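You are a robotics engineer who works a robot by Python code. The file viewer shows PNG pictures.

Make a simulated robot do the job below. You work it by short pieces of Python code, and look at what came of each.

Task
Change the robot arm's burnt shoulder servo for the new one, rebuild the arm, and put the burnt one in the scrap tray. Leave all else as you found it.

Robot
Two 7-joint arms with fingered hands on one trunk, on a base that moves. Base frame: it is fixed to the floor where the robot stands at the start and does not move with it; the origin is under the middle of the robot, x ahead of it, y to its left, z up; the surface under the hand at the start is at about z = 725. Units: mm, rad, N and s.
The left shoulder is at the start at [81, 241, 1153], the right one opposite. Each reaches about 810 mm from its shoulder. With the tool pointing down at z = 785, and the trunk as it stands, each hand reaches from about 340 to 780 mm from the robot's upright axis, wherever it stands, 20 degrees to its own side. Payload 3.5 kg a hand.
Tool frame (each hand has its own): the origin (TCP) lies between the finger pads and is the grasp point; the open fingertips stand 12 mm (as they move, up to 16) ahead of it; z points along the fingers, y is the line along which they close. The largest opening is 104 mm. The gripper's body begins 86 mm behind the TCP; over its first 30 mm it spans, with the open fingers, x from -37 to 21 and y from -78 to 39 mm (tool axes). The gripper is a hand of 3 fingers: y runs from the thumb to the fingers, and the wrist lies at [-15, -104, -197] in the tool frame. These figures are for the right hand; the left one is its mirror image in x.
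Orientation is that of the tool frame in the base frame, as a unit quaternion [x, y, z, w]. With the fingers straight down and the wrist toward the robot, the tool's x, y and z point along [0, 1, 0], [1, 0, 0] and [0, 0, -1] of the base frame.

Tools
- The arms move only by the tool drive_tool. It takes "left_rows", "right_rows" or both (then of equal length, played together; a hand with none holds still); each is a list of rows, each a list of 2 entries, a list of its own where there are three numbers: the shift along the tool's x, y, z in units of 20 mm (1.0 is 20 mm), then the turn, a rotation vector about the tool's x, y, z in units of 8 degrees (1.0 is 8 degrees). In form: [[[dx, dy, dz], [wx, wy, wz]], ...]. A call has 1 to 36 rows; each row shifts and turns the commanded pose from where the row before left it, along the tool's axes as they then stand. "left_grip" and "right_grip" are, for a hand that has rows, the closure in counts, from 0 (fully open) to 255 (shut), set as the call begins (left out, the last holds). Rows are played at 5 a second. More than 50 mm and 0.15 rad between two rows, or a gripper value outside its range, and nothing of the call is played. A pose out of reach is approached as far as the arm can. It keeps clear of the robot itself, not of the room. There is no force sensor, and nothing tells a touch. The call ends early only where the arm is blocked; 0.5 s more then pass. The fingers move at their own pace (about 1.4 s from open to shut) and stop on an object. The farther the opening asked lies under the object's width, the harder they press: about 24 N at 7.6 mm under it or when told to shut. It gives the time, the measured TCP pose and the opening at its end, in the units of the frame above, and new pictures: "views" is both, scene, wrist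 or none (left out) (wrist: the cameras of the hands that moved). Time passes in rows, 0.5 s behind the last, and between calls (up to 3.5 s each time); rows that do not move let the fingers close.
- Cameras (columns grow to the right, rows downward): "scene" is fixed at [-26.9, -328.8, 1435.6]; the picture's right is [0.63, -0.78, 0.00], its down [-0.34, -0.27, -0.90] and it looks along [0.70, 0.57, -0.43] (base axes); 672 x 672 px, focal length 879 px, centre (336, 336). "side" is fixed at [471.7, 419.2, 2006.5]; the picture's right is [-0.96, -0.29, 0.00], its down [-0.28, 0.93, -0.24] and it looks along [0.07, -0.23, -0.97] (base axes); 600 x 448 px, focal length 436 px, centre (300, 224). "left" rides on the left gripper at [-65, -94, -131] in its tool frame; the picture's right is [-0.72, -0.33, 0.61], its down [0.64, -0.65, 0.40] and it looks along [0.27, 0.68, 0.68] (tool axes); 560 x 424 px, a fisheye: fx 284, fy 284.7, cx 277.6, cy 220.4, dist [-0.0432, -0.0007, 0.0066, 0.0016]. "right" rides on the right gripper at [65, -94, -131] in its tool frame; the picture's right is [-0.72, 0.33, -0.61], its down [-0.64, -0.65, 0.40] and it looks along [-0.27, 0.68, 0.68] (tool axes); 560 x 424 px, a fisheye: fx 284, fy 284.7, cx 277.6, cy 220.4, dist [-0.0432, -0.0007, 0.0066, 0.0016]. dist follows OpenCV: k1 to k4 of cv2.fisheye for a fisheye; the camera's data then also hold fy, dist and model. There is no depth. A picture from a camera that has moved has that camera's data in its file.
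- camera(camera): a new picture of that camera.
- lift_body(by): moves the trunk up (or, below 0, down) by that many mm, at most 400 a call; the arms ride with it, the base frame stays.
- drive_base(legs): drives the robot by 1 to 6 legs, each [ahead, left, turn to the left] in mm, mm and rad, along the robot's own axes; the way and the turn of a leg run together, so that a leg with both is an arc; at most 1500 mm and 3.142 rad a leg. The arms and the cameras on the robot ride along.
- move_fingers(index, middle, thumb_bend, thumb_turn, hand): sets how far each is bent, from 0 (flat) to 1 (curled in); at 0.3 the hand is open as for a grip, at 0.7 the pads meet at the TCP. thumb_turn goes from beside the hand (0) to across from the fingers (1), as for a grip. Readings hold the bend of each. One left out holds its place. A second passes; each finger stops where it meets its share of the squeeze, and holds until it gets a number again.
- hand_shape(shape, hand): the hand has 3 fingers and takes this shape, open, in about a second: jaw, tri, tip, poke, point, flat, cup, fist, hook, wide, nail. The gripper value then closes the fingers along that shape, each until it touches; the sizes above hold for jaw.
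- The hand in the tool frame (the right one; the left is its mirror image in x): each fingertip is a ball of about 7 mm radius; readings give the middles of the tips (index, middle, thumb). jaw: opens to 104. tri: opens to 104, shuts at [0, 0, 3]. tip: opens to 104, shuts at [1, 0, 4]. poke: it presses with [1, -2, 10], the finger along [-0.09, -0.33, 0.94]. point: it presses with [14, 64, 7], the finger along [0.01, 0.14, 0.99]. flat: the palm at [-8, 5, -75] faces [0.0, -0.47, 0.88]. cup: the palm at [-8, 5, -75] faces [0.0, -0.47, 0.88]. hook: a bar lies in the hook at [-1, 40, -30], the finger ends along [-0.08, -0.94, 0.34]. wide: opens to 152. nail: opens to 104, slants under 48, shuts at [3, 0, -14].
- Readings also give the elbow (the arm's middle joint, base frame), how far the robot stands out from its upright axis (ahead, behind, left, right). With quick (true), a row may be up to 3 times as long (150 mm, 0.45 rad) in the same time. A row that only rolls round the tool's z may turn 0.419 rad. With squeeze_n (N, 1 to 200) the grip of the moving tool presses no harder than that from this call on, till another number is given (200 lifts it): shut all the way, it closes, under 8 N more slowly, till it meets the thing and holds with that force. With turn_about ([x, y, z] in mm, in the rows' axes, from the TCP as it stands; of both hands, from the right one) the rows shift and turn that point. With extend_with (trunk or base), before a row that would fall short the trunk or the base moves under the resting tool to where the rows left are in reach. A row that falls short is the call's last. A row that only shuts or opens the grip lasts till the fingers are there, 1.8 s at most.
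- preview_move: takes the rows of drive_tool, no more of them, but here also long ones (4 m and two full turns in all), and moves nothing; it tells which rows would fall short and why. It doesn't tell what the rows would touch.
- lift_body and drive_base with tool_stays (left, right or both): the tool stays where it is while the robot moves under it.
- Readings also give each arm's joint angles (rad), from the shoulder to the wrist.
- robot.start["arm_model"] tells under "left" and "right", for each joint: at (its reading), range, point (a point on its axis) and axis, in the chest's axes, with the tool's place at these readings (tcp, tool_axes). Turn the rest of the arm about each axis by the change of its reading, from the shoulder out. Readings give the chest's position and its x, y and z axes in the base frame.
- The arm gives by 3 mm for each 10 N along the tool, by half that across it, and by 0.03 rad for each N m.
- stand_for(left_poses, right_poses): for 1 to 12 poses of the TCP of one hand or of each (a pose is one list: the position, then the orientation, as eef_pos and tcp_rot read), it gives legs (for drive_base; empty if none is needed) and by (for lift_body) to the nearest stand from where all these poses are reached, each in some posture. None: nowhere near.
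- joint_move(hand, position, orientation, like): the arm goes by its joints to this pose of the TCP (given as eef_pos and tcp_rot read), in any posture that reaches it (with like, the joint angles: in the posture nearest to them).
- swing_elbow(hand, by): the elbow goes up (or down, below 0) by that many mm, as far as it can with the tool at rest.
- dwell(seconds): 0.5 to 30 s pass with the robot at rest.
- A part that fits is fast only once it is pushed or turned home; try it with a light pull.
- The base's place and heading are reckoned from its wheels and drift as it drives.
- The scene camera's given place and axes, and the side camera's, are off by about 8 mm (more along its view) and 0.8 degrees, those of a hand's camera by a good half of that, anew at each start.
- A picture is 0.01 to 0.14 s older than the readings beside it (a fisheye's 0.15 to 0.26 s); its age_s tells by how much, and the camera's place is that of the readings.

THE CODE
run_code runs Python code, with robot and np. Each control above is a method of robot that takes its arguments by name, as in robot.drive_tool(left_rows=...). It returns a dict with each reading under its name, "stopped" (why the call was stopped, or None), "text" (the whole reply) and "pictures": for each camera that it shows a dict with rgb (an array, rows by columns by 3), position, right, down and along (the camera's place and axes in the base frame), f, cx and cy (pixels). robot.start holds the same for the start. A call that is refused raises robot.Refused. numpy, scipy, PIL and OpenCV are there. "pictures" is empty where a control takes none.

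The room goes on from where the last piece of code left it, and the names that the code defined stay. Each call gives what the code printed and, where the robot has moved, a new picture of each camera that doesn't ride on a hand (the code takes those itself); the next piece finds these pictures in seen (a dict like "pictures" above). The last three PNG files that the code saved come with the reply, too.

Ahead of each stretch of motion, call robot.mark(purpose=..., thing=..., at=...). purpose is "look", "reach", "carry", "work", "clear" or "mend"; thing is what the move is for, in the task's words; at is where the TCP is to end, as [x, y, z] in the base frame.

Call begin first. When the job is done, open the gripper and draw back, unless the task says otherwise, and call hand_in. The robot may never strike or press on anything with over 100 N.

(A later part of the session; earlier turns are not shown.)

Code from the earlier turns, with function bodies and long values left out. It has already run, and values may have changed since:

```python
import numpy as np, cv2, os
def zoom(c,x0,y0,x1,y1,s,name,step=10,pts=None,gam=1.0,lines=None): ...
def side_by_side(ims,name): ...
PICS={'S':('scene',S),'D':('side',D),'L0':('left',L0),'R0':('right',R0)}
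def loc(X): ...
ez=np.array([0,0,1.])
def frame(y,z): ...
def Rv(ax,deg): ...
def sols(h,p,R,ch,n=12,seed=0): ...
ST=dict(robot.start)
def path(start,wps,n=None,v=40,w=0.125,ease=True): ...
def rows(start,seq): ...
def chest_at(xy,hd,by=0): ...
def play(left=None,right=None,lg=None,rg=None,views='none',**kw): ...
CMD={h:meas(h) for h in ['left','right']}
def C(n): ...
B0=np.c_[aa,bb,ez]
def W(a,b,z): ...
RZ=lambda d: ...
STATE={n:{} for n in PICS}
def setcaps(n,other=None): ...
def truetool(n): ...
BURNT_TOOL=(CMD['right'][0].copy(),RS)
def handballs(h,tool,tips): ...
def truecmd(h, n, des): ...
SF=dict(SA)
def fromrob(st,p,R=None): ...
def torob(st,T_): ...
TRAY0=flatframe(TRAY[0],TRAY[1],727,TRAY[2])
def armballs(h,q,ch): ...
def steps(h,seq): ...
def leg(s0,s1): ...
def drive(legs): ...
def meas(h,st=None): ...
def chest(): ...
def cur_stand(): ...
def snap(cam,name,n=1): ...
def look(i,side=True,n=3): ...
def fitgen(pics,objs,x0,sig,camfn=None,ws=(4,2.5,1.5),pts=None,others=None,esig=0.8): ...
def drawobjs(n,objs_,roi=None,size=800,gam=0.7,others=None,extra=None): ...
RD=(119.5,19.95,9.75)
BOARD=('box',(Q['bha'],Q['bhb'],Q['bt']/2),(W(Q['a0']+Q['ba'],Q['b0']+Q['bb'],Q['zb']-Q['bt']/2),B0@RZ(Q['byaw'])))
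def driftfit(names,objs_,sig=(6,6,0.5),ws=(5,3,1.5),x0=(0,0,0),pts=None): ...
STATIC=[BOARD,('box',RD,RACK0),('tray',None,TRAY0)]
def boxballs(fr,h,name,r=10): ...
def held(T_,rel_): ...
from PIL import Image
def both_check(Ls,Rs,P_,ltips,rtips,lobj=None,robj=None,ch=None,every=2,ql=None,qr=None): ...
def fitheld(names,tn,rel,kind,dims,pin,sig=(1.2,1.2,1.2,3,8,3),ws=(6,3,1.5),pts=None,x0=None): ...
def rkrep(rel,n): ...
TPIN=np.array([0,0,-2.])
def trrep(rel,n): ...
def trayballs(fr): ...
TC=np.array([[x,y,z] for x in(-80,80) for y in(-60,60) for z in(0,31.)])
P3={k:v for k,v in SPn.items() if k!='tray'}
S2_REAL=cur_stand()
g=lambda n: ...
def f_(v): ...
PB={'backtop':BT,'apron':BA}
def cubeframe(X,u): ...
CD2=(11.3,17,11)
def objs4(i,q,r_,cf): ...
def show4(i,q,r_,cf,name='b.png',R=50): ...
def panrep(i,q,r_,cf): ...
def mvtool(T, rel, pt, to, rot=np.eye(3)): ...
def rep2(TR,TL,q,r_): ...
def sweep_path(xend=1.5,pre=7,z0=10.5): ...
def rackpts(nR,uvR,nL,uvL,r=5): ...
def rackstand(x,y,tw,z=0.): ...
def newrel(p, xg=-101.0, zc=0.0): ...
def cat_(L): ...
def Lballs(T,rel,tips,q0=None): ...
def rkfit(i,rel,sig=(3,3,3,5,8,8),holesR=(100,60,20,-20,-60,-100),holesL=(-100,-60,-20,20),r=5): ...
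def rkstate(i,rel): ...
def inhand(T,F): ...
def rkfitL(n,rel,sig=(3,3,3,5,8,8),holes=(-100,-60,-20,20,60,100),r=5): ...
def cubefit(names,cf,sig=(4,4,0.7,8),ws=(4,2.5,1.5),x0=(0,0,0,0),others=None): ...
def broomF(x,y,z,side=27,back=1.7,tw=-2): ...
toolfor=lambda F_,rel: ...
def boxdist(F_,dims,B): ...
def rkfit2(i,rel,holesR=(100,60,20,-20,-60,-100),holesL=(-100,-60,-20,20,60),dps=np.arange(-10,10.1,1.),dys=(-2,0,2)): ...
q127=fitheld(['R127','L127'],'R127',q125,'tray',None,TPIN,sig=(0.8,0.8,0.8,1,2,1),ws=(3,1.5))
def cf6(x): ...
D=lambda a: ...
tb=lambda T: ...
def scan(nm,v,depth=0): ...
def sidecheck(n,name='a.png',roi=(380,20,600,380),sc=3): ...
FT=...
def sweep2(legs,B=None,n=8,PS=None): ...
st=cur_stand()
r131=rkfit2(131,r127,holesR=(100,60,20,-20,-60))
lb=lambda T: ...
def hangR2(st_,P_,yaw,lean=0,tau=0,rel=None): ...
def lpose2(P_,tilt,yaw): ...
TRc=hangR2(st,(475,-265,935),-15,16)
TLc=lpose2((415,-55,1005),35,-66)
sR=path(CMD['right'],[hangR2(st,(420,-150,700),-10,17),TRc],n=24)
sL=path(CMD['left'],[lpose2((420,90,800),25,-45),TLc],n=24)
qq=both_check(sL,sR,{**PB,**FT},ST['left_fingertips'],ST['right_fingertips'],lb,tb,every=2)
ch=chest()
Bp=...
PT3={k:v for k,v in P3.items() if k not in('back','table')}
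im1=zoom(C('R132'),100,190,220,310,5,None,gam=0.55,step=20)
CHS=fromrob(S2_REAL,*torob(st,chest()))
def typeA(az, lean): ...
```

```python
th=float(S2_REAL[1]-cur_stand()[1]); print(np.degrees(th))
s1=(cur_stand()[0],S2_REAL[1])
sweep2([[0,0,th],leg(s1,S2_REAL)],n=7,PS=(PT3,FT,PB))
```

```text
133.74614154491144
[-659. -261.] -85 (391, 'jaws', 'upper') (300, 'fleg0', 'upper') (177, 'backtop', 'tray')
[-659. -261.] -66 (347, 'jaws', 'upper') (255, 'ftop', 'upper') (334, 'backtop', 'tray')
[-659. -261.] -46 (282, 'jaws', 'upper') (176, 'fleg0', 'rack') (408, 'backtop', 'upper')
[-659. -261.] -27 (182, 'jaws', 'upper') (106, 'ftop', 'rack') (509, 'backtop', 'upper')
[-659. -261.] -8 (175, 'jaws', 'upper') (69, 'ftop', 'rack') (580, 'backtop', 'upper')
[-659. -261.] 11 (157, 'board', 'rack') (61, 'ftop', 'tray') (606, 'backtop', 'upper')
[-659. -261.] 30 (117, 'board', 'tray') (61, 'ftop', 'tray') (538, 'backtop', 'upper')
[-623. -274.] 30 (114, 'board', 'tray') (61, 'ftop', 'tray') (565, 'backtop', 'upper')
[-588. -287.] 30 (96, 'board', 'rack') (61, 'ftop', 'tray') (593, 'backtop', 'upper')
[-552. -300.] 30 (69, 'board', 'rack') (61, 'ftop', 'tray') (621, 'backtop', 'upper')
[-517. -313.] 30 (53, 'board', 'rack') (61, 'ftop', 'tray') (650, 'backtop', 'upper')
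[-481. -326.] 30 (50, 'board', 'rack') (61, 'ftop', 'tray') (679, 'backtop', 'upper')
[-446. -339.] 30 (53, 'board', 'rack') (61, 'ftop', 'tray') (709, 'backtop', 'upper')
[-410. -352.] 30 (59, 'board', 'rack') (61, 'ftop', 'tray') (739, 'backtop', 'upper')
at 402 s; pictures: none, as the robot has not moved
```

```python
r=drive([[0,0,th]]); st=cur_stand()
for h in CMD: CMD[h]=meas(h)
look(133,side=True); sidecheck('D133',roi=(200,20,600,400),sc=2.5,name='b.png')
a=drawobjs('L133',[BOARD] if isinstance(BOARD,tuple) and isinstance(BOARD[0],str) else BOARD,roi=(0,0,560,424),size=800)
b=drawobjs('R133',[BOARD] if isinstance(BOARD,tuple) and isinstance(BOARD[0],str) else BOARD,roi=(0,0,560,424),size=800)
side_by_side([a,b],'a.png')
```

```text
t 407.9 stopped None stand [-658.3 -256.6    0. ] 28.94 out [512.0, 240.0, 305.0, 587.0]
left loc [-271.35  -94.29 1006.8 ] err(loc) [2.28 0.44 0.8 ] rot err deg [0.07 0.01 0.01] w 33.0 tips [[-5.9, 21.9, 4.0], [11.0, 22.1, 4.9], [-0.5, -27.3, 3.5]] q [1.391, 0.031, -1.068, 2.257, 0.585, -1.967, 0.257] el [-434.  123. 1018.]
right loc [-113.   -262.11  935.9 ] err(loc) [ 2.52 -1.53 -0.2 ] rot err deg [-0.09 -0.2  -0.12] w 117.8 tips [[5.3, 64.5, -1.0], [-10.1, 65.8, 0.7], [-0.1, -64.1, -2.2]] q [2.253, 1.232, -2.077, 1.979, 2.023, -0.901, -0.833] el [-229. -609. 1161.]
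at 408 s; pictures: scene, side, b.png, a.png
```

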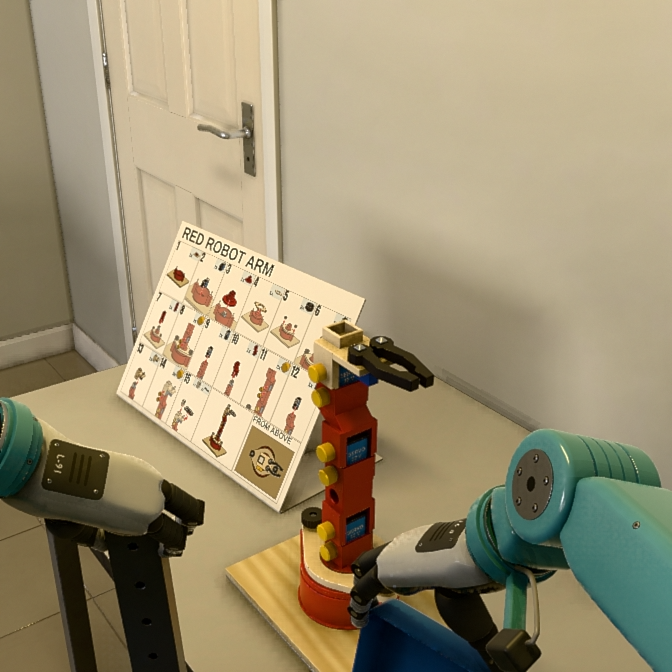

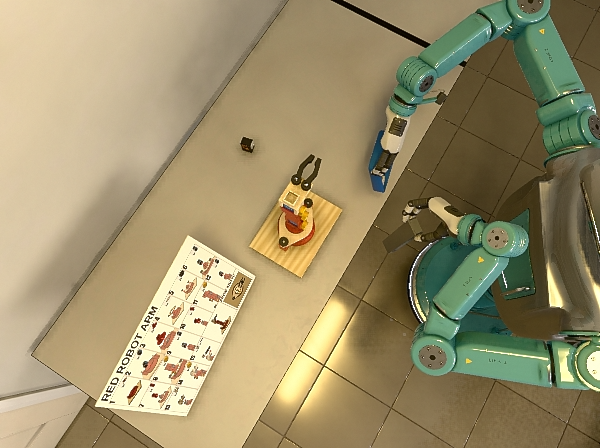

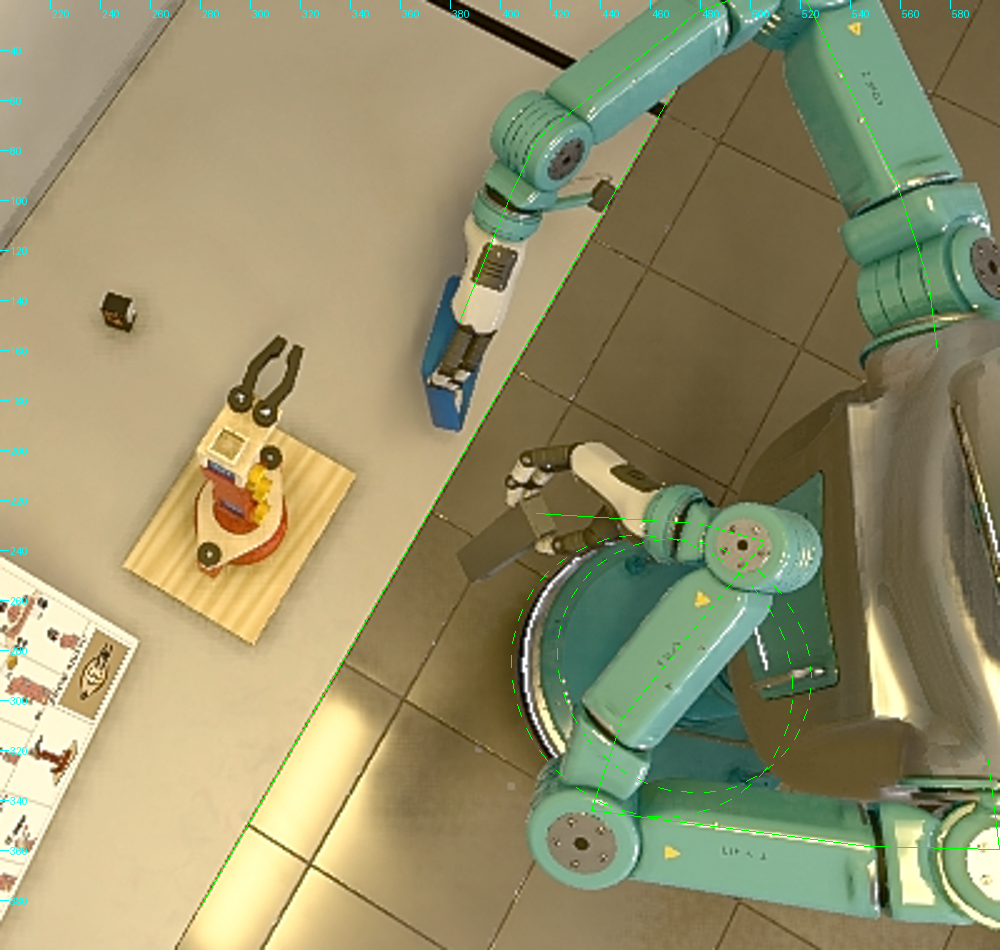

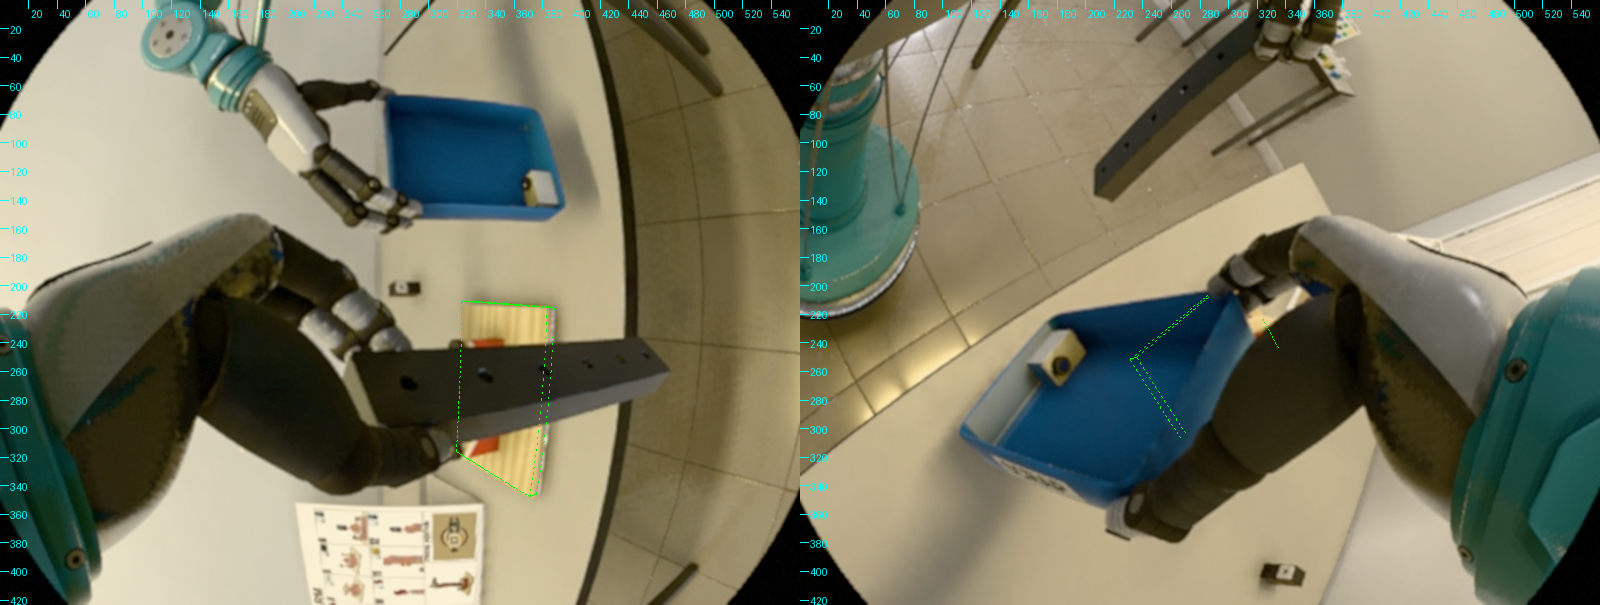

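```python
def trayF(ca,cb,yw,z=727.): R=B0@RZ(yw); return W(ca,cb,z),np.c_[R[:,1],R[:,0],ez]
print(loc(TRAY0[0]),(B0.T@TRAY0[1]).round(3), np.abs(trayF(364.7,-109.7,-7.2)[1]-TRAY0[1]).max())
Tput=toolfor(trayF(368,-118,-7.2),q127); print(loc(Tput[0]),(B0.T@Tput[1]).round(2))
def repsol(nm,h,T,ch):
    s_=sols(h,T[0],T[1],ch,n=8); print(nm,[(o[0].round(1).tolist(),round(float(o[1]),2),loc(o[2]).round().tolist()) for o in s_[:2]])
repsol('tray','right',Tput,CHS)
for by in (-35,40,130):
    c_=chest_at(*S2_REAL,by); print('by',by,loc(c_[0]).round())
    repsol(' ins lensup','right',(W(0,14,1090),typeA(0,-45)),c_)
    repsol(' ins S1','right',(W(0,14,1090),typeA(90,45)),c_)
    repsol(' pick','right',(W(240,-400,742),typeA(145,45)),c_)
    repsol(' burnt','right',BURNT_TOOL,c_)
    repsol(' burnt in tray','right',(W(365,-110,775),BURNT_TOOL[1]),c_)
```

```text
[ 364.68 -109.68  727.  ] [[ 0.12  0.99  0.  ]
 [ 0.99 -0.12  0.  ]
 [ 0.    0.    1.  ]] 0.00020791101208156304
[ 357.31 -186.14  749.62] [[ 0.01  1.    0.09]
 [ 0.42 -0.09  0.9 ]
 [ 0.91  0.03 -0.42]]
tray [([1.0, 0.5, -1.1, 0.8, 0.6, 0.1, 1.7], 0.74, [33.0, -513.0, 937.0]), ([1.1, 0.5, -1.4, 0.8, -1.8, -0.2, -1.9], 0.74, [47.0, -513.0, 958.0])]
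by -35 [-352. -318. 1122.]
 ins lensup [([2.2, 0.1, -1.7, 1.8, -2.1, 1.4, -0.5], 0.51, [26.0, -383.0, 1244.0]), ([1.7, 0.0, -1.1, 1.8, 0.6, -1.8, 2.2], 0.24, [36.0, -348.0, 1102.0])]
 ins S1 [([2.0, -0.1, -1.4, 1.6, 0.9, -1.5, 0.3], 0.33, [9.0, -331.0, 1203.0])]
 pick [([1.0, 1.1, -1.1, 1.1, -0.7, 1.1, 0.4], 0.92, [19.0, -673.0, 1005.0]), ([0.8, 1.0, -0.9, 1.1, -0.9, 1.1, 0.4], 0.87, [11.0, -672.0, 989.0])]
 burnt [([1.1, 0.5, -1.1, 1.4, 0.3, -0.7, -0.2], 0.91, [37.0, -516.0, 949.0]), ([0.9, 0.4, -0.8, 1.4, 0.3, -0.8, -0.5], 0.81, [7.0, -504.0, 911.0])]
 burnt in tray [([1.3, 0.1, -0.8, 0.5, 0.8, -0.4, -1.1], 0.47, [30.0, -392.0, 989.0]), ([1.6, 0.1, -2.5, 0.5, -0.5, 0.1, 1.8], 0.11, [46.0, -377.0, 1050.0])]
by 40 [-369. -328. 1195.]
 ins lensup [([2.0, 0.1, -1.8, 1.8, -2.3, 1.3, -0.5], 0.49, [21.0, -381.0, 1273.0]), ([1.2, -0.1, -1.0, 1.8, 0.2, -1.7, 1.9], 0.28, [-20.0, -353.0, 1063.0])]
 ins S1 [([1.8, -0.1, -1.5, 1.6, 0.7, -1.4, 0.3], 0.34, [3.0, -336.0, 1210.0])]
 pick [([0.9, 0.8, -1.2, 0.6, -0.7, 1.2, 0.1], 0.58, [15.0, -608.0, 1036.0]), ([0.9, 0.8, -0.9, 0.6, -0.9, 1.3, 0.2], 0.58, [10.0, -606.0, 1027.0])]
 burnt [([1.0, 0.4, -1.2, 1.1, 0.3, -0.5, -0.2], 0.77, [5.0, -488.0, 1007.0]), ([0.8, 0.3, -0.8, 1.1, 0.3, -0.5, -0.6], 0.68, [-23.0, -480.0, 978.0])]
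 burnt in tray []
by 130 [-390. -340. 1282.]
 ins lensup [([1.0, -0.0, -1.0, 1.7, 0.0, -1.5, 1.9], 0.38, [-56.0, -388.0, 1106.0]), ([1.7, 0.1, -1.9, 1.7, -2.5, 1.2, -0.4], 0.32, [6.0, -382.0, 1296.0])]
 ins S1 [([1.3, -0.1, -1.4, 1.5, 0.3, -1.4, 0.2], 0.32, [-32.0, -349.0, 1196.0])]
 pick []
 burnt []
 burnt in tray []
at 408 s; pictures: none, as the robot has not moved
```

```python
lg_=leg(cur_stand(),S2_REAL); print(lg_)
sweep2([lg_],n=5,PS=(PT3,FT))
r=drive([lg_]); st=cur_stand()
for h in CMD: CMD[h]=meas(h)
look(134,side=True); sidecheck('D134',roi=(100,0,600,400),sc=2,name='b.png')
a=drawobjs('L134',[BOARD],roi=(0,0,560,424),size=800)
b=drawobjs('R134',[BOARD],roi=(0,0,560,424),size=800)
side_by_side([a,b],'a.png')
```

```text
[169.09542174093016, -205.17012364590076, 0.018796914661230346]
[-609. -276.] 29 (110, 'board', 'rack') (61, 'ftop', 'tray')
[-559. -295.] 29 (72, 'board', 'rack') (61, 'ftop', 'tray')
[-510. -314.] 30 (52, 'board', 'rack') (61, 'ftop', 'tray')
[-460. -333.] 30 (53, 'board', 'rack') (61, 'ftop', 'tray')
[-410. -352.] 30 (59, 'board', 'rack') (61, 'ftop', 'tray')
t 410.1 stopped None stand [-409.3 -351.3    0. ] 30.04 out [512.0, 240.0, 305.0, 588.0]
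left loc [ -26.25 -182.53 1006.  ] err(loc) [-0.72 -0.96 -0.8 ] rot err deg [-0.09 -0.01  0.02] w 33.2 tips [[-5.9, 21.9, 4.0], [11.0, 22.1, 4.9], [-0.5, -27.3, 3.5]] q [1.391, 0.031, -1.068, 2.255, 0.585, -1.967, 0.257] el [-195.   29. 1016.]
right loc [ 136.48 -344.63  934.8 ] err(loc) [ 0.47  1.71 -1.1 ] rot err deg [-0.09  0.13  0.05] w 117.5 tips [[5.3, 64.5, -1.0], [-10.1, 65.8, 0.7], [-0.1, -64.1, -2.2]] q [2.253, 1.232, -2.077, 1.979, 2.023, -0.901, -0.833] el [  26. -699. 1164.]
at 410 s; pictures: scene, side, b.png, a.png
```

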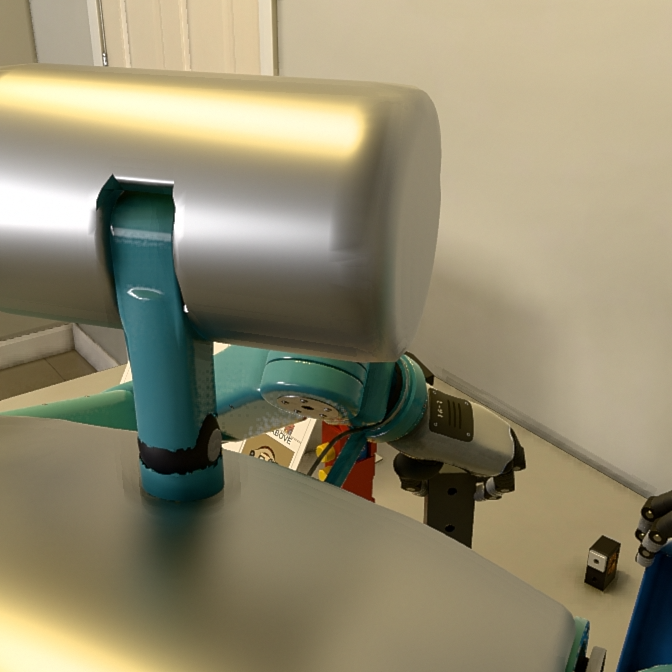

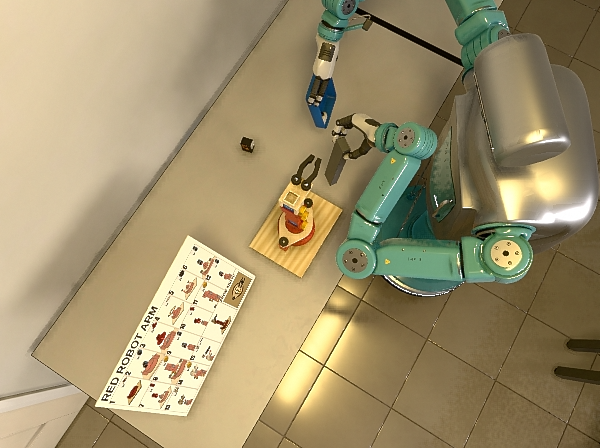

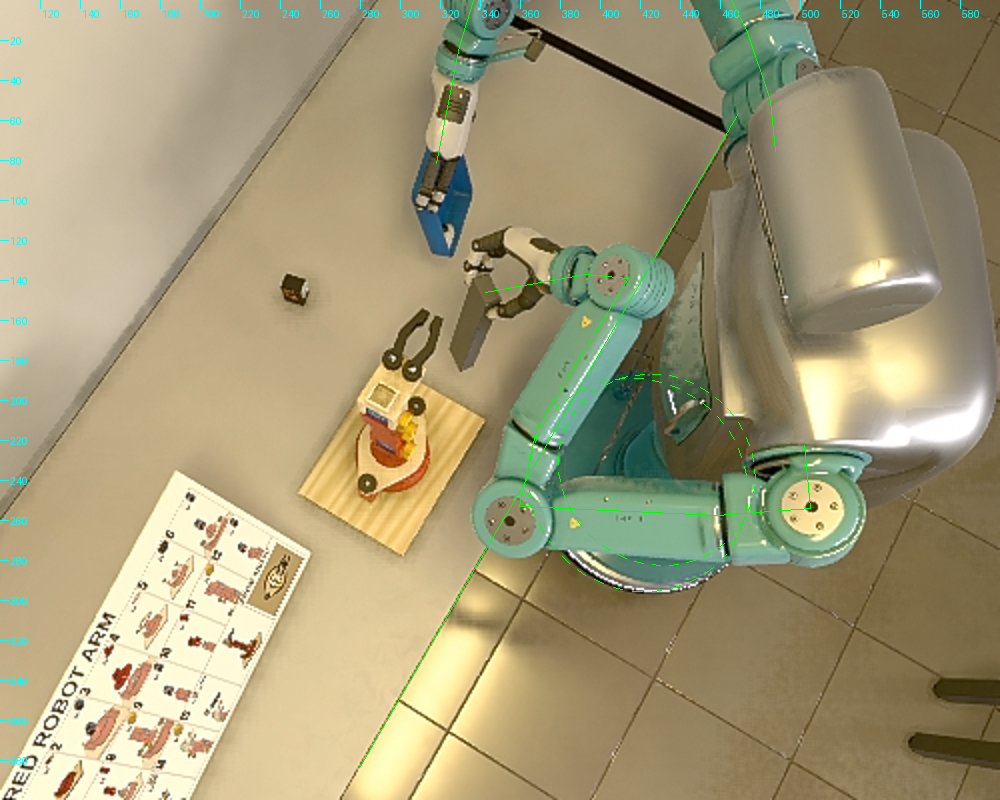

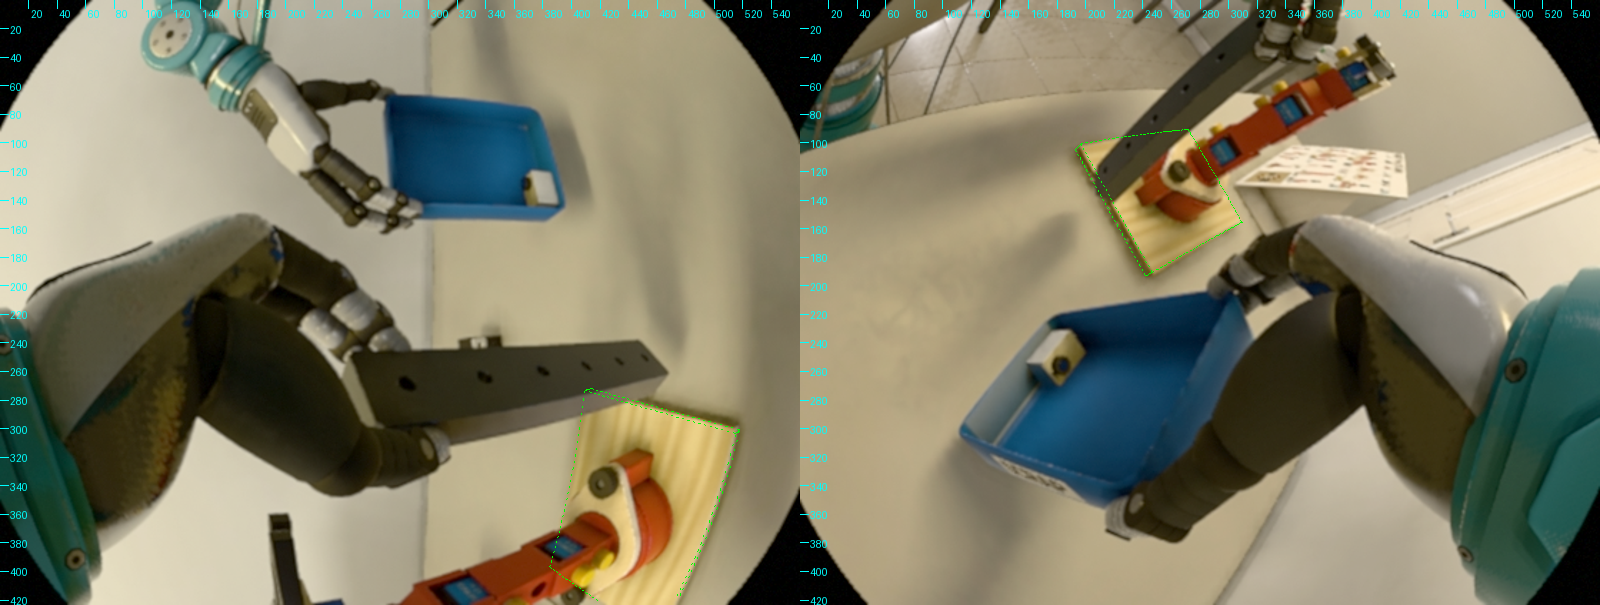

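```python
print(STATIC if not isinstance(STATIC,list) else [(o[0],o[1]) for o in STATIC])
x=driftfit(['R134','L134'],[BOARD],ws=(4,2.5,1.5)); st=cur_stand()
q134=fitheld(['R134','L134'],'R134',q127,'tray',None,TPIN,sig=(1,1,1,1.5,3,1.5),ws=(4,2.5,1.5)); trrep(q134,'R134')
r134=rkfit2(134,r131,holesR=(100,60,20,-20)); rkrep(r134,'L134')
a=drawobjs('L134',[BOARD,('tray',None,held(truetool('R134'),q134)),('box',RD,held(truetool('L134'),r134))],roi=(240,40,560,424),size=900)
b=drawobjs('R134',[BOARD,('tray',None,held(truetool('R134'),q134)),('box',RD,held(truetool('L134'),r134))],roi=(90,0,440,380),size=900)
side_by_side([a,b],'a.png')
```

```text
[('box', (np.float64(89.96371229098844), np.float64(120.05531612624952), np.float64(6.064379041488736))), ('box', (119.5, 19.95, 9.75)), ('tray', None)]
fit [-6.04  9.   -0.95] sd [0.59 0.76 0.11] n 215 med 0.18
fit [-0.08 -0.95  2.12 -0.46 -1.8   0.19] sd [0.26 0.27 0.19 0.16 0.13 0.15] n 206 med 0.33
p 22.9 yaw 2.5 twist 1.6 tips [[-66.8, 63.1, 30.7], [-71.2, 65.0, 15.9], [-75.7, -65.0, 22.6]] o [ 5.8  3.5 74.3]
seed [ 4.17 -4.    0.  ]
fit [ 0.83  0.36  1.33  1.21  0.23 -1.96] sd [0.15 0.17 0.22 0.17 0.08 0.28] n 205 med 0.36
p 30.0 yaw -0.1 twist 2.7 tips [[-94.2, 22.6, 8.1], [-101.9, 23.5, -7.0], [-97.3, -26.3, 1.3]] low 786.0
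at 410 s; pictures: a.png
```

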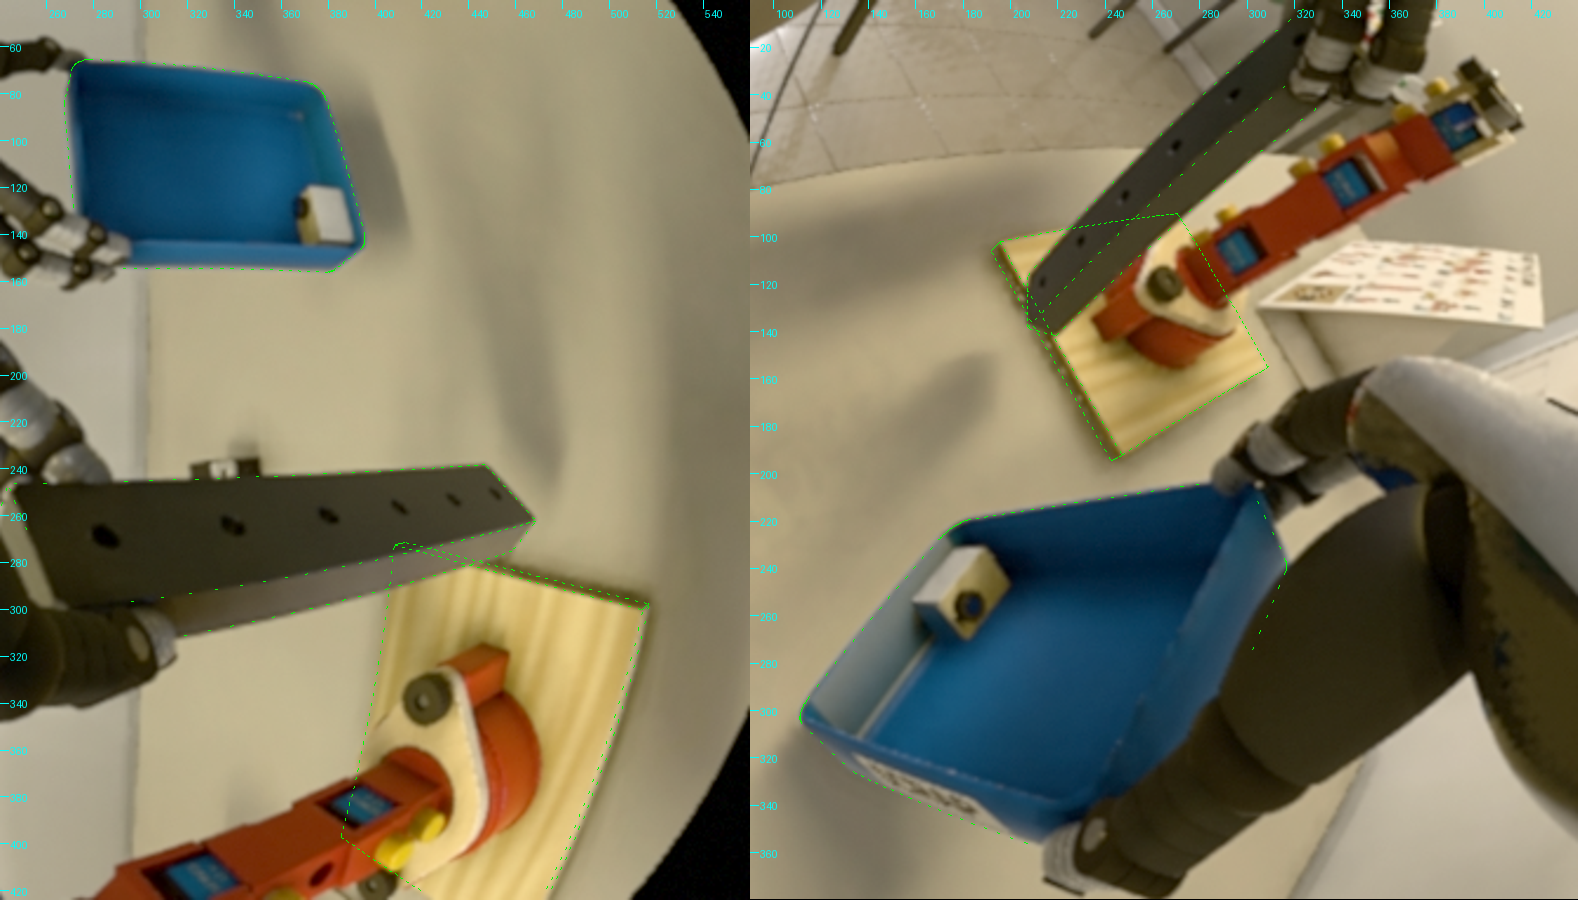

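```python
lb=lambda T:boxballs(held(T,r134),RD,'rack'); tb=lambda T:trayballs(held(T,q134))
def dumpF(site,psi,lean,h,back=0):
    Rz=B0@Rv(ez,psi-90); Rf=Rz@Rv([0,1,0],lean)@np.c_[[0,0,-1.],[0,1.,0],[-1.,0,0]]
    o=W(*site,0)+Rz[:,0]*back-Rf@[80,36,31]; low=(o+TC@Rf.T)[:,2].min(); return o+ez*(727+h-low),Rf
SITE=(235,-400); PSI=65
cmdR=lambda T,n='R134':truecmd('right',n,T)
wps=[toolfor(dumpF((215,-385),PSI+12,10,25),q134),toolfor(dumpF(SITE,PSI,2,3),q134)]
s1_=path(truetool('R134'),wps,n=10); s2_=[toolfor(dumpF(SITE,PSI,l,h),q134) for l,h in((-2,1.5),(-6,1.2),(-10,1),(-14,1),(-17.5,1),(-20.5,1),(-23,1),(-25,1),(-26,1))]
sR=[cmdR(T) for T in s1_+s2_]
PT4={k:v for k,v in P3.items() if k not in('back','table')}
both_check([CMD['left']],sR,PT4,ST['left_fingertips'],ST['right_fingertips'],lb,tb,every=2)
print([round((held(T,q134)[0]+TC@held(T,q134)[1].T)[:,2].min()-727,1) for T in s1_+s2_])
print(robot.preview_move(right_rows=rows(CMD['right'],sR))['text'].split('\n')[0][:200],steps('right',sR))
```

```text
1 L [ -30. -180. 1006.] [ 1.5  0.1 -1.2  2.3  0.7 -1.9  0.4] e0 (61, 'board', 'rack') | R [ 165. -368.  930.] [ 2.   1.3 -1.8  1.9  1.9 -1.  -0.8] e0 (179, 'burnt', 'tray') | pair (165, 'index', 'index')
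3 L [ -30. -180. 1006.] [ 1.7  0.1 -1.3  2.3  0.8 -1.8  0.5] e0 (61, 'board', 'rack') | R [ 216. -406.  919.] [ 1.8  1.3 -1.6  1.8  1.8 -1.  -0.8] e0 (185, 'burnt', 'tray') | pair (213, 'cam', 'upper')
5 L [ -30. -180. 1006.] [ 1.8  0.2 -1.3  2.3  0.8 -1.7  0.6] e0 (61, 'board', 'rack') | R [ 239. -428.  906.] [ 1.7  1.4 -1.5  1.8  1.7 -0.9 -0.6] e0 (182, 'wall', 'tray') | pair (213, 'cam', 'upper')
7 L [ -30. -180. 1006.] [ 1.8  0.2 -1.4  2.3  0.9 -1.6  0.7] e0 (61, 'board', 'rack') | R [ 238. -436.  891.] [ 1.6  1.4 -1.5  1.9  1.4 -0.9 -0.3] e0 (176, 'wall', 'tray') | pair (213, 'cam', 'upper')
9 L [ -30. -180. 1006.] [ 1.9  0.2 -1.4  2.3  0.9 -1.6  0.7] e0 (61, 'board', 'rack') | R [ 231. -440.  881.] [ 1.5  1.4 -1.4  2.   1.2 -0.8 -0.1] e0 (179, 'wall', 'tray') | pair (213, 'cam', 'upper')
11 L [ -30. -180. 1006.] [ 1.9  0.2 -1.5  2.3  0.9 -1.5  0.7] e0 (61, 'board', 'rack') | R [ 212. -431.  879.] [ 1.4  1.5 -1.3  2.2  0.9 -0.9  0.1] e0 (185, 'wall', 'tray') | pair (213, 'cam', 'upper')
13 L [ -30. -180. 1006.] [ 2.   0.2 -1.5  2.3  0.9 -1.5  0.7] e0 (61, 'board', 'rack') | R [ 193. -422.  876.] [ 1.3  1.4 -1.3  2.3  0.6 -1.   0.3] e0 (186, 'wall', 'tray') | pair (192, 'index', 'fore')
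15 L [ -30. -180. 1006.] [ 2.   0.2 -1.5  2.3  0.9 -1.5  0.7] e0 (61, 'board', 'rack') | R [ 178. -415.  872.] [ 1.2  1.4 -1.3  2.4  0.3 -1.2  0.4] e0 (188, 'wall', 'tray') | pair (169, 'index', 'fore')
17 L [ -30. -180. 1006.] [ 2.   0.2 -1.5  2.3  0.9 -1.5  0.8] e0 (61, 'board', 'rack') | R [ 168. -410.  868.] [ 1.1  1.3 -1.3  2.5  0.2 -1.3  0.4] e0 (189, 'wall', 'tray') | pair (156, 'index', 'fore')
18 L [ -30. -180. 1006.] [ 2.   0.2 -1.5  2.3  0.9 -1.5  0.8] e0 (61, 'board', 'rack') | R [ 166. -409.  867.] [ 1.1  1.3 -1.3  2.5  0.2 -1.3  0.4] e0 (189, 'wall', 'tray') | pair (154, 'index', 'fore')
[np.float64(54.3), np.float64(51.0), np.float64(45.8), np.float64(40.0), np.float64(33.6), np.float64(26.8), np.float64(19.2), np.float64(11.2), np.float64(5.0), np.float64(3.0), np.float64(1.5), np.float64(1.2), np.float64(1.0), np.float64(1.0), np.float64(1.0), np.float64(1.0), np.float64(1.0), np.float64(1.0), np.float64(1.0)]
every row is in reach (np.float64(35.8), np.float64(0.092))
at 410 s; pictures: scene, side
```

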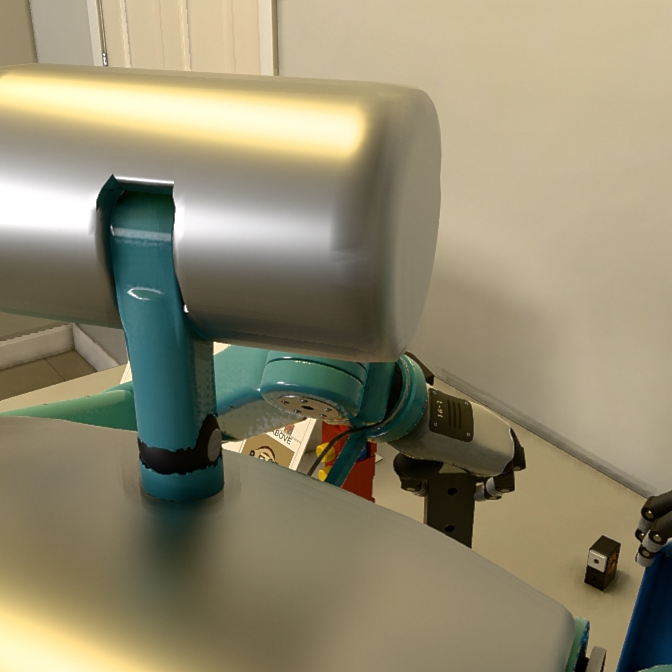

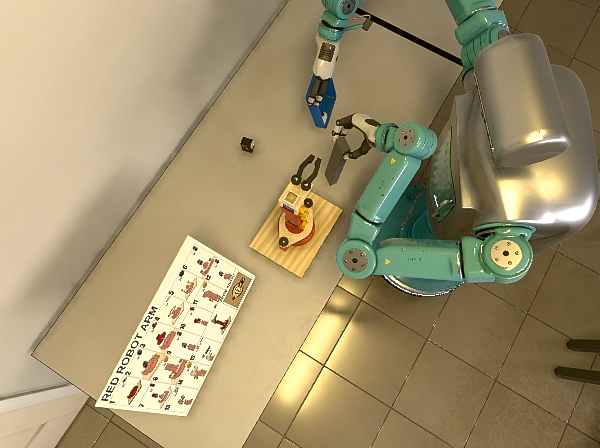

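```python
SITE=(278,-432); PSI=58
wps=[toolfor(dumpF((250,-410),PSI+14,10,25),q134),toolfor(dumpF(SITE,PSI,2,3.5),q134)]
s1_=path(truetool('R134'),wps,n=11); s2_=[toolfor(dumpF(SITE,PSI,l,h),q134) for l,h in((-2,2),(-6,1.5),(-10,1.3),(-14,1.2),(-17.5,1.2),(-20.5,1.2),(-23,1.2),(-25,1.2),(-26,1.2))]
sR=[cmdR(T) for T in s1_+s2_]
both_check([CMD['left']],sR,PT4,ST['left_fingertips'],ST['right_fingertips'],lb,tb,every=4)
print([round(float((held(T,q134)[0]+TC@held(T,q134)[1].T)[:,2].min()-727),1) for T in s1_+s2_])
print(robot.preview_move(right_rows=rows(CMD['right'],sR))['text'].split('\n')[0][:200],steps('right',sR))
repsol(' pick','right',(W(270,-425,742),typeA(PSI+90,45)),chest()); repsol(' pickS1','right',(W(262,-420,742),typeA(PSI-90,-45)),chest())
f=held(s2_[-1],q134); print('lip ends z',(f[0]+np.array([[80,-60,31],[80,60,31]])@f[1].T)[:,2])
```

```text
3 L [ -30. -180. 1006.] [ 1.7  0.1 -1.3  2.3  0.8 -1.8  0.5] e0 (61, 'board', 'rack') | R [ 228. -416.  922.] [ 1.8  1.3 -1.6  1.7  1.9 -1.  -0.8] e0 (192, 'wall', 'wrist') | pair (213, 'cam', 'upper')
7 L [ -30. -180. 1006.] [ 1.8  0.2 -1.4  2.3  0.9 -1.6  0.7] e0 (61, 'board', 'rack') | R [ 272. -463.  898.] [ 1.6  1.4 -1.4  1.7  1.5 -0.9 -0.5] e0 (140, 'wall', 'tray') | pair (213, 'cam', 'upper')
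11 L [ -30. -180. 1006.] [ 1.9  0.2 -1.5  2.3  0.9 -1.5  0.7] e0 (61, 'board', 'rack') | R [ 260. -465.  880.] [ 1.4  1.4 -1.3  2.   1.  -0.9  0. ] e0 (141, 'wall', 'tray') | pair (213, 'cam', 'upper')
15 L [ -30. -180. 1006.] [ 2.   0.2 -1.5  2.3  0.9 -1.5  0.7] e0 (61, 'board', 'rack') | R [ 226. -444.  874.] [ 1.2  1.4 -1.3  2.2  0.5 -1.1  0.3] e0 (144, 'wall', 'tray') | pair (199, 'index', 'fore')
19 L [ -30. -180. 1006.] [ 2.   0.2 -1.5  2.3  0.9 -1.5  0.8] e0 (61, 'board', 'rack') | R [ 208. -433.  867.] [ 1.1  1.3 -1.2  2.3  0.2 -1.3  0.4] e0 (146, 'wall', 'tray') | pair (165, 'index', 'fore')
[54.5, 51.8, 47.5, 42.6, 37.0, 31.2, 25.1, 18.2, 10.8, 5.3, 3.5, 2.0, 1.5, 1.3, 1.2, 1.2, 1.2, 1.2, 1.2, 1.2]
every row is in reach (np.float64(40.9), np.float64(0.094))
 pick [([1.0, 0.9, -1.0, 0.8, -0.8, 1.4, 0.2], 0.63, [32.0, -629.0, 994.0]), ([0.8, 0.7, -0.2, 0.8, 1.7, -1.6, -2.8], 0.22, [16.0, -602.0, 948.0])]
 pickS1 [([0.1, 0.7, -0.1, 1.8, 0.0, -0.8, 1.8], 0.67, [-121.0, -672.0, 882.0]), ([0.1, 0.3, 0.2, 1.8, 0.1, -0.9, 1.3], 0.67, [-162.0, -600.0, 834.0])]
lip ends z [728.2 728.2]
at 410 s; pictures: scene, side
```

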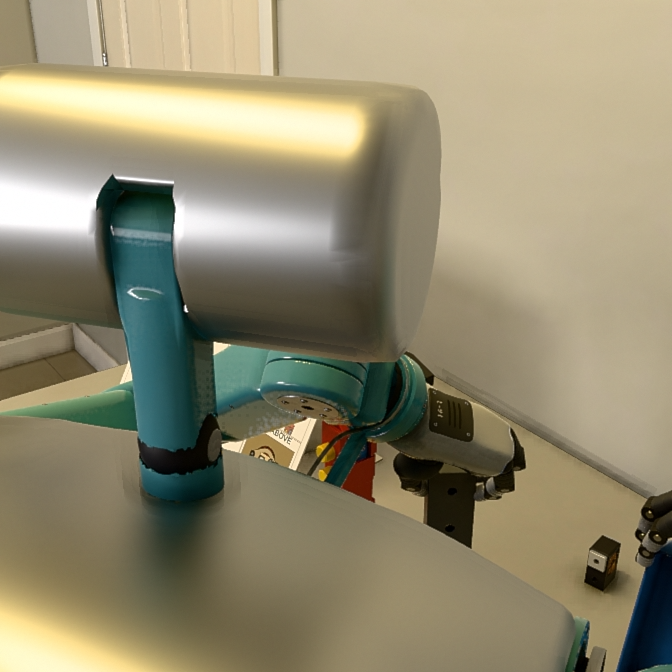

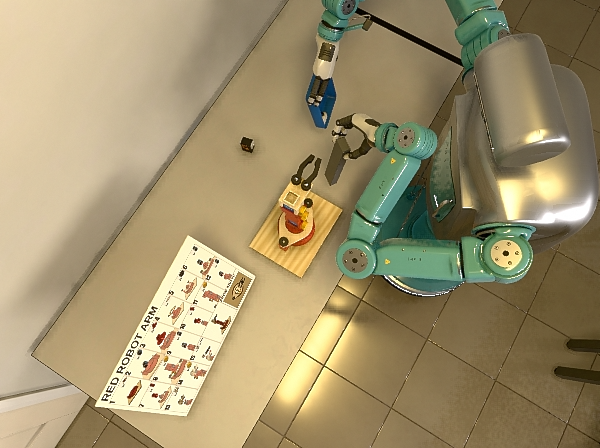

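```python
s1_=path(truetool('R134'),wps,n=13); sR=[cmdR(T) for T in s1_+s2_]; print(steps('right',sR))
robot.mark(purpose='mend',thing='camera cube: tip it out of the tray onto the table',at=list(map(float,sR[-1][0])))
r=play(right=sR)
look(135,side=True)
im1=zoom(C('R135'),90,180,230,320,5,None,gam=0.7,step=20); im1.save('b.png')
side_by_side([Image.fromarray(PICS['L135'][1]['rgb']),Image.fromarray(PICS['R135'][1]['rgb'])],'a.png')
```

```text
(np.float64(34.7), np.float64(0.077))
t 414.8 stopped None
right loc [ 207.67 -431.13  865.7 ] err(loc) [-0.25  1.43 -1.38] rot err deg [ 0.16  0.09 -0.15] w 117.4 tips [[5.3, 64.5, -1.0], [-10.9, 65.0, 1.4], [-0.1, -64.1, -2.2]] q [1.939, 1.271, -2.187, 2.321, 0.227, -1.229, 0.658] el [  27. -703. 1122.]
at 415 s; pictures: scene, side, b.png, a.png
```

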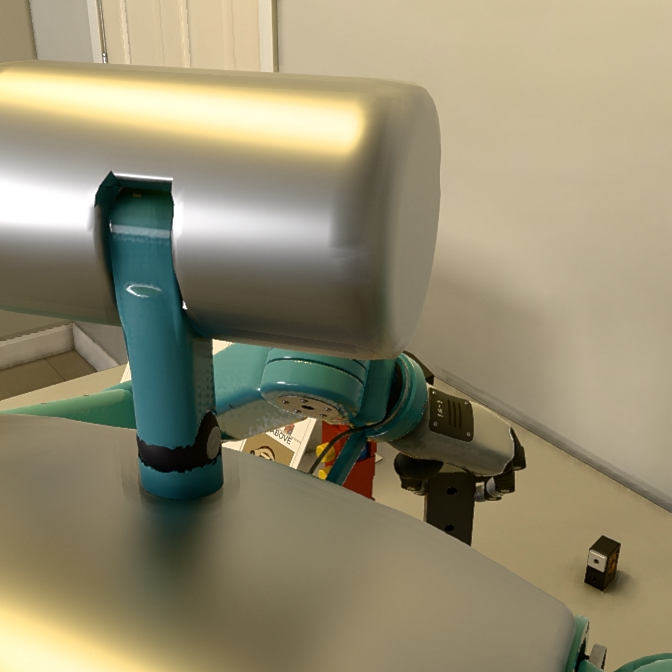

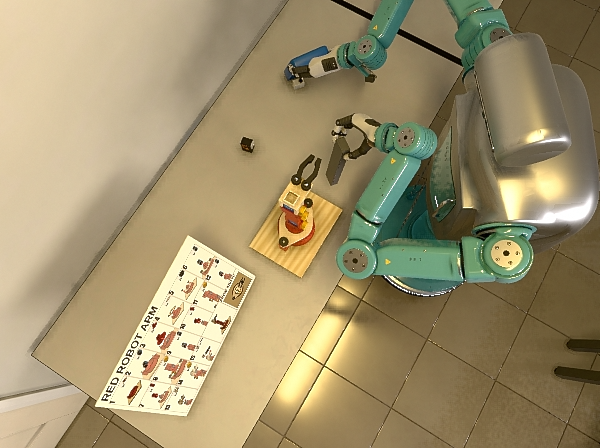

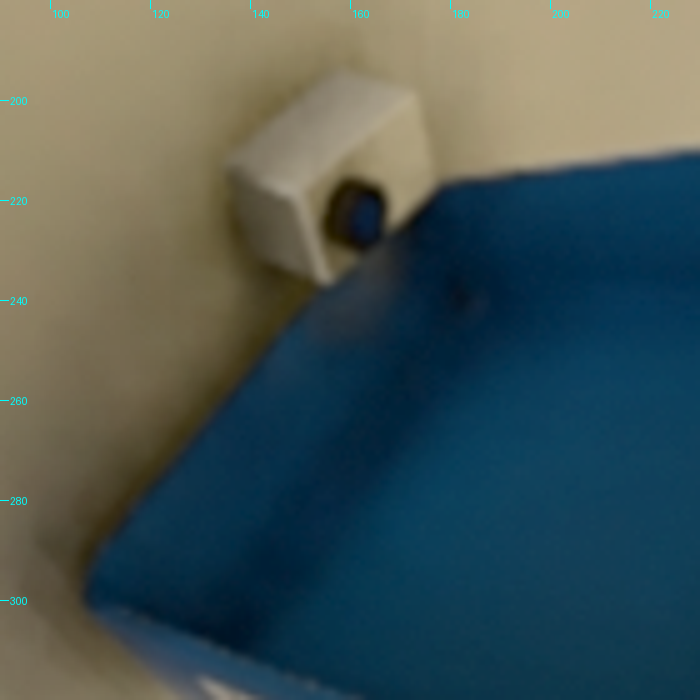

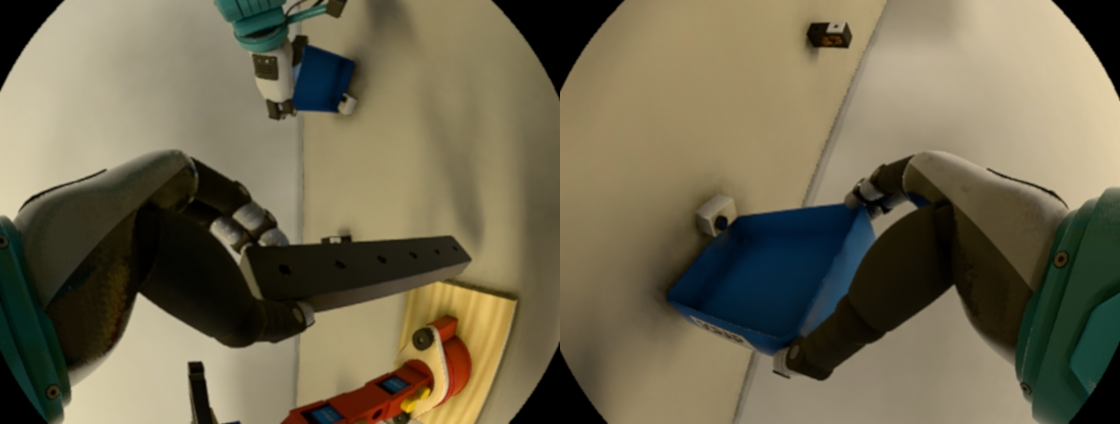

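```python
q135=fitheld(['R135'],'R135',q134,'tray',None,TPIN,sig=(1,1,1,1.5,3,1.5),ws=(4,2.5,1.5)); trrep(q135,'R135')
# cube frame: x = lens direction, y = toward the top end, z = x cross y
def cubeup(a,b,az,z=738.2): R=B0@Rv(ez,az); return W(a,b,z),np.c_[ez,R[:,0],R[:,1]]
LENS=np.array([15.6,8.5,0])
pts=[('R135',0,LENS,np.array([163.3,223.5]),0.7),('R135',0,[11.2,17,11],np.array([155.5,237.]),1.5),('R135',0,[11.2,17,-11],np.array([149,219.]),1.5),('R135',0,[11.2,-17,-11],np.array([173.5,198.5]),1.5),('R135',0,[-11.2,17,-11],np.array([135,213.]),1.5)]
x=fitgen(['R135','L135'],lambda x:[('box',CD2,cubeup(*x))],[265,-425,238,738.2],(20,20,20,1),ws=(None,2.5,1.5),pts=pts); CT=cubeup(*x); CTx=x
print(P3['burnt'], loc(P3['burnt'][1]))
snap('scene','S135',3)
BD=tuple(P3['burnt'][3]); print(BD)
ims=[drawobjs('R135',[('box',CD2,CT)],size=500),drawobjs('R135',[('box',BD,(P3['burnt'][1],P3['burnt'][2]))],size=500),drawobjs('S135',[('box',BD,(P3['burnt'][1],P3['burnt'][2]))],size=500)]
side_by_side(ims,'a.png')
```

```text
fit [ 0.79  0.58 -1.24  0.65  1.8   1.25] sd [0.44 0.4  0.39 0.21 0.2  0.2 ] n 90 med 0.26
p 24.7 yaw 2.4 twist 3.0 tips [[-66.0, 62.4, 30.9], [-70.6, 63.9, 15.2], [-74.8, -65.5, 19.7]] o [ 8.9  3.4 72.9]
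fit [ 244.52 -416.68  231.04  735.86] sd [0.64 0.17 0.86 0.54] n 105 med 0.46
('box', array([792.46, -82.85, 752.5 ]), array([[ 0.97,  0.25,  0.  ],
       [-0.25,  0.97,  0.  ],
       [ 0.  ,  0.  ,  1.  ]]), array([20. , 13. , 25.5])) [ 265.5 -151.   752.5]
(np.float64(20.0), np.float64(13.0), np.float64(25.5))
Traceback (most recent call last):
  File "code357", line 11, in <module>
    ims=[drawobjs('R135',[('box',CD2,CT)],size=500),drawobjs('R135',[('box',BD,(P3['burnt'][1],P3['burnt'][2]))],size=500),drawobjs('S135',[('box',BD,(P3['burnt'][1],P3['burnt'][2]))],size=500)]
                                                                                                                           ~~~~~~~~^^^^^^^^^^^^^^^^^^^^^^^^^^^^^^^^^^^^^^^^^^^^^^^^^^^^^^^^^^^^^^
  File "code212", line 86, in drawobjs
    X,uv,N=objsamples(n,cam,ob_,others); T_=np.c_[-N[:,1],N[:,0]]*0.5; L+=[[a-t,a+t] for a,t in zip(uv,T_)]; U.append(uv)
           ~~~~~~~~~~^^^^^^^^^^^^^^^^^^
  File "code212", line 56, in objsamples
    ok=(uv[:,0]>4)&(uv[:,0]<W_-4)&(uv[:,1]>4)&(uv[:,1]<H-4)&((Xw-cam['position'])@cam['along']>0)&~occluded(cam['position'],Xw,others or {},CAPS[n])
                                                                                                                                            ~~~~^^^
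KeyError: 'S135'
at 415 s; pictures: none, as the robot has not moved
```

```python
STATE['S135']=dict(SF); setcaps('S135',['L135','R135'])
ims=[drawobjs('R135',[('box',CD2,CT)],size=500),drawobjs('R135',[('box',BD,(P3['burnt'][1],P3['burnt'][2]))],size=500),drawobjs('S135',[('box',BD,(P3['burnt'][1],P3['burnt'][2]))],size=500),drawobjs('D135',[('box',BD,(P3['burnt'][1],P3['burnt'][2]))],size=500)]
side_by_side(ims,'a.png')
print({k:(v[0],loc(v[1]).round(1).tolist(),np.round(v[3],1).tolist()) for k,v in P3.items() if k in('sv','hn','hf','wsock','wfork','brack','blue','jaws','slant','lo')})
```

```text
{'lo': ('cyl', [-25.5, 1.2, 813.9], [8.9, 8.9, 5.7]), 'sv': ('box', [0.6, 1.2, 828.5], [15.7, 11.7, 25.3]), 'hn': ('box', [-16.9, 1.2, 843.0], [1.8, 9.8, 10.1]), 'hf': ('box', [18.2, 1.2, 843.0], [1.8, 9.8, 10.1]), 'slant': ('box', [-0.8, 10.0, 977.6], [19.7, 19.0, 7.0]), 'wsock': ('box', [-1.2, 14.9, 999.1], [20.5, 16.0, 14.5]), 'wfork': ('box', [-1.9, 14.7, 1035.6], [24.1, 16.0, 21.0]), 'brack': ('box', [-2.3, -7.0, 1059.5], [25.0, 37.5, 5.0]), 'blue': ('box', [-1.8, -22.8, 1036.9], [12.0, 12.5, 19.5]), 'jaws': ('box', [-2.3, -64.5, 1067.2], [25.0, 40.0, 8.0])}
at 415 s; pictures: a.png
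```

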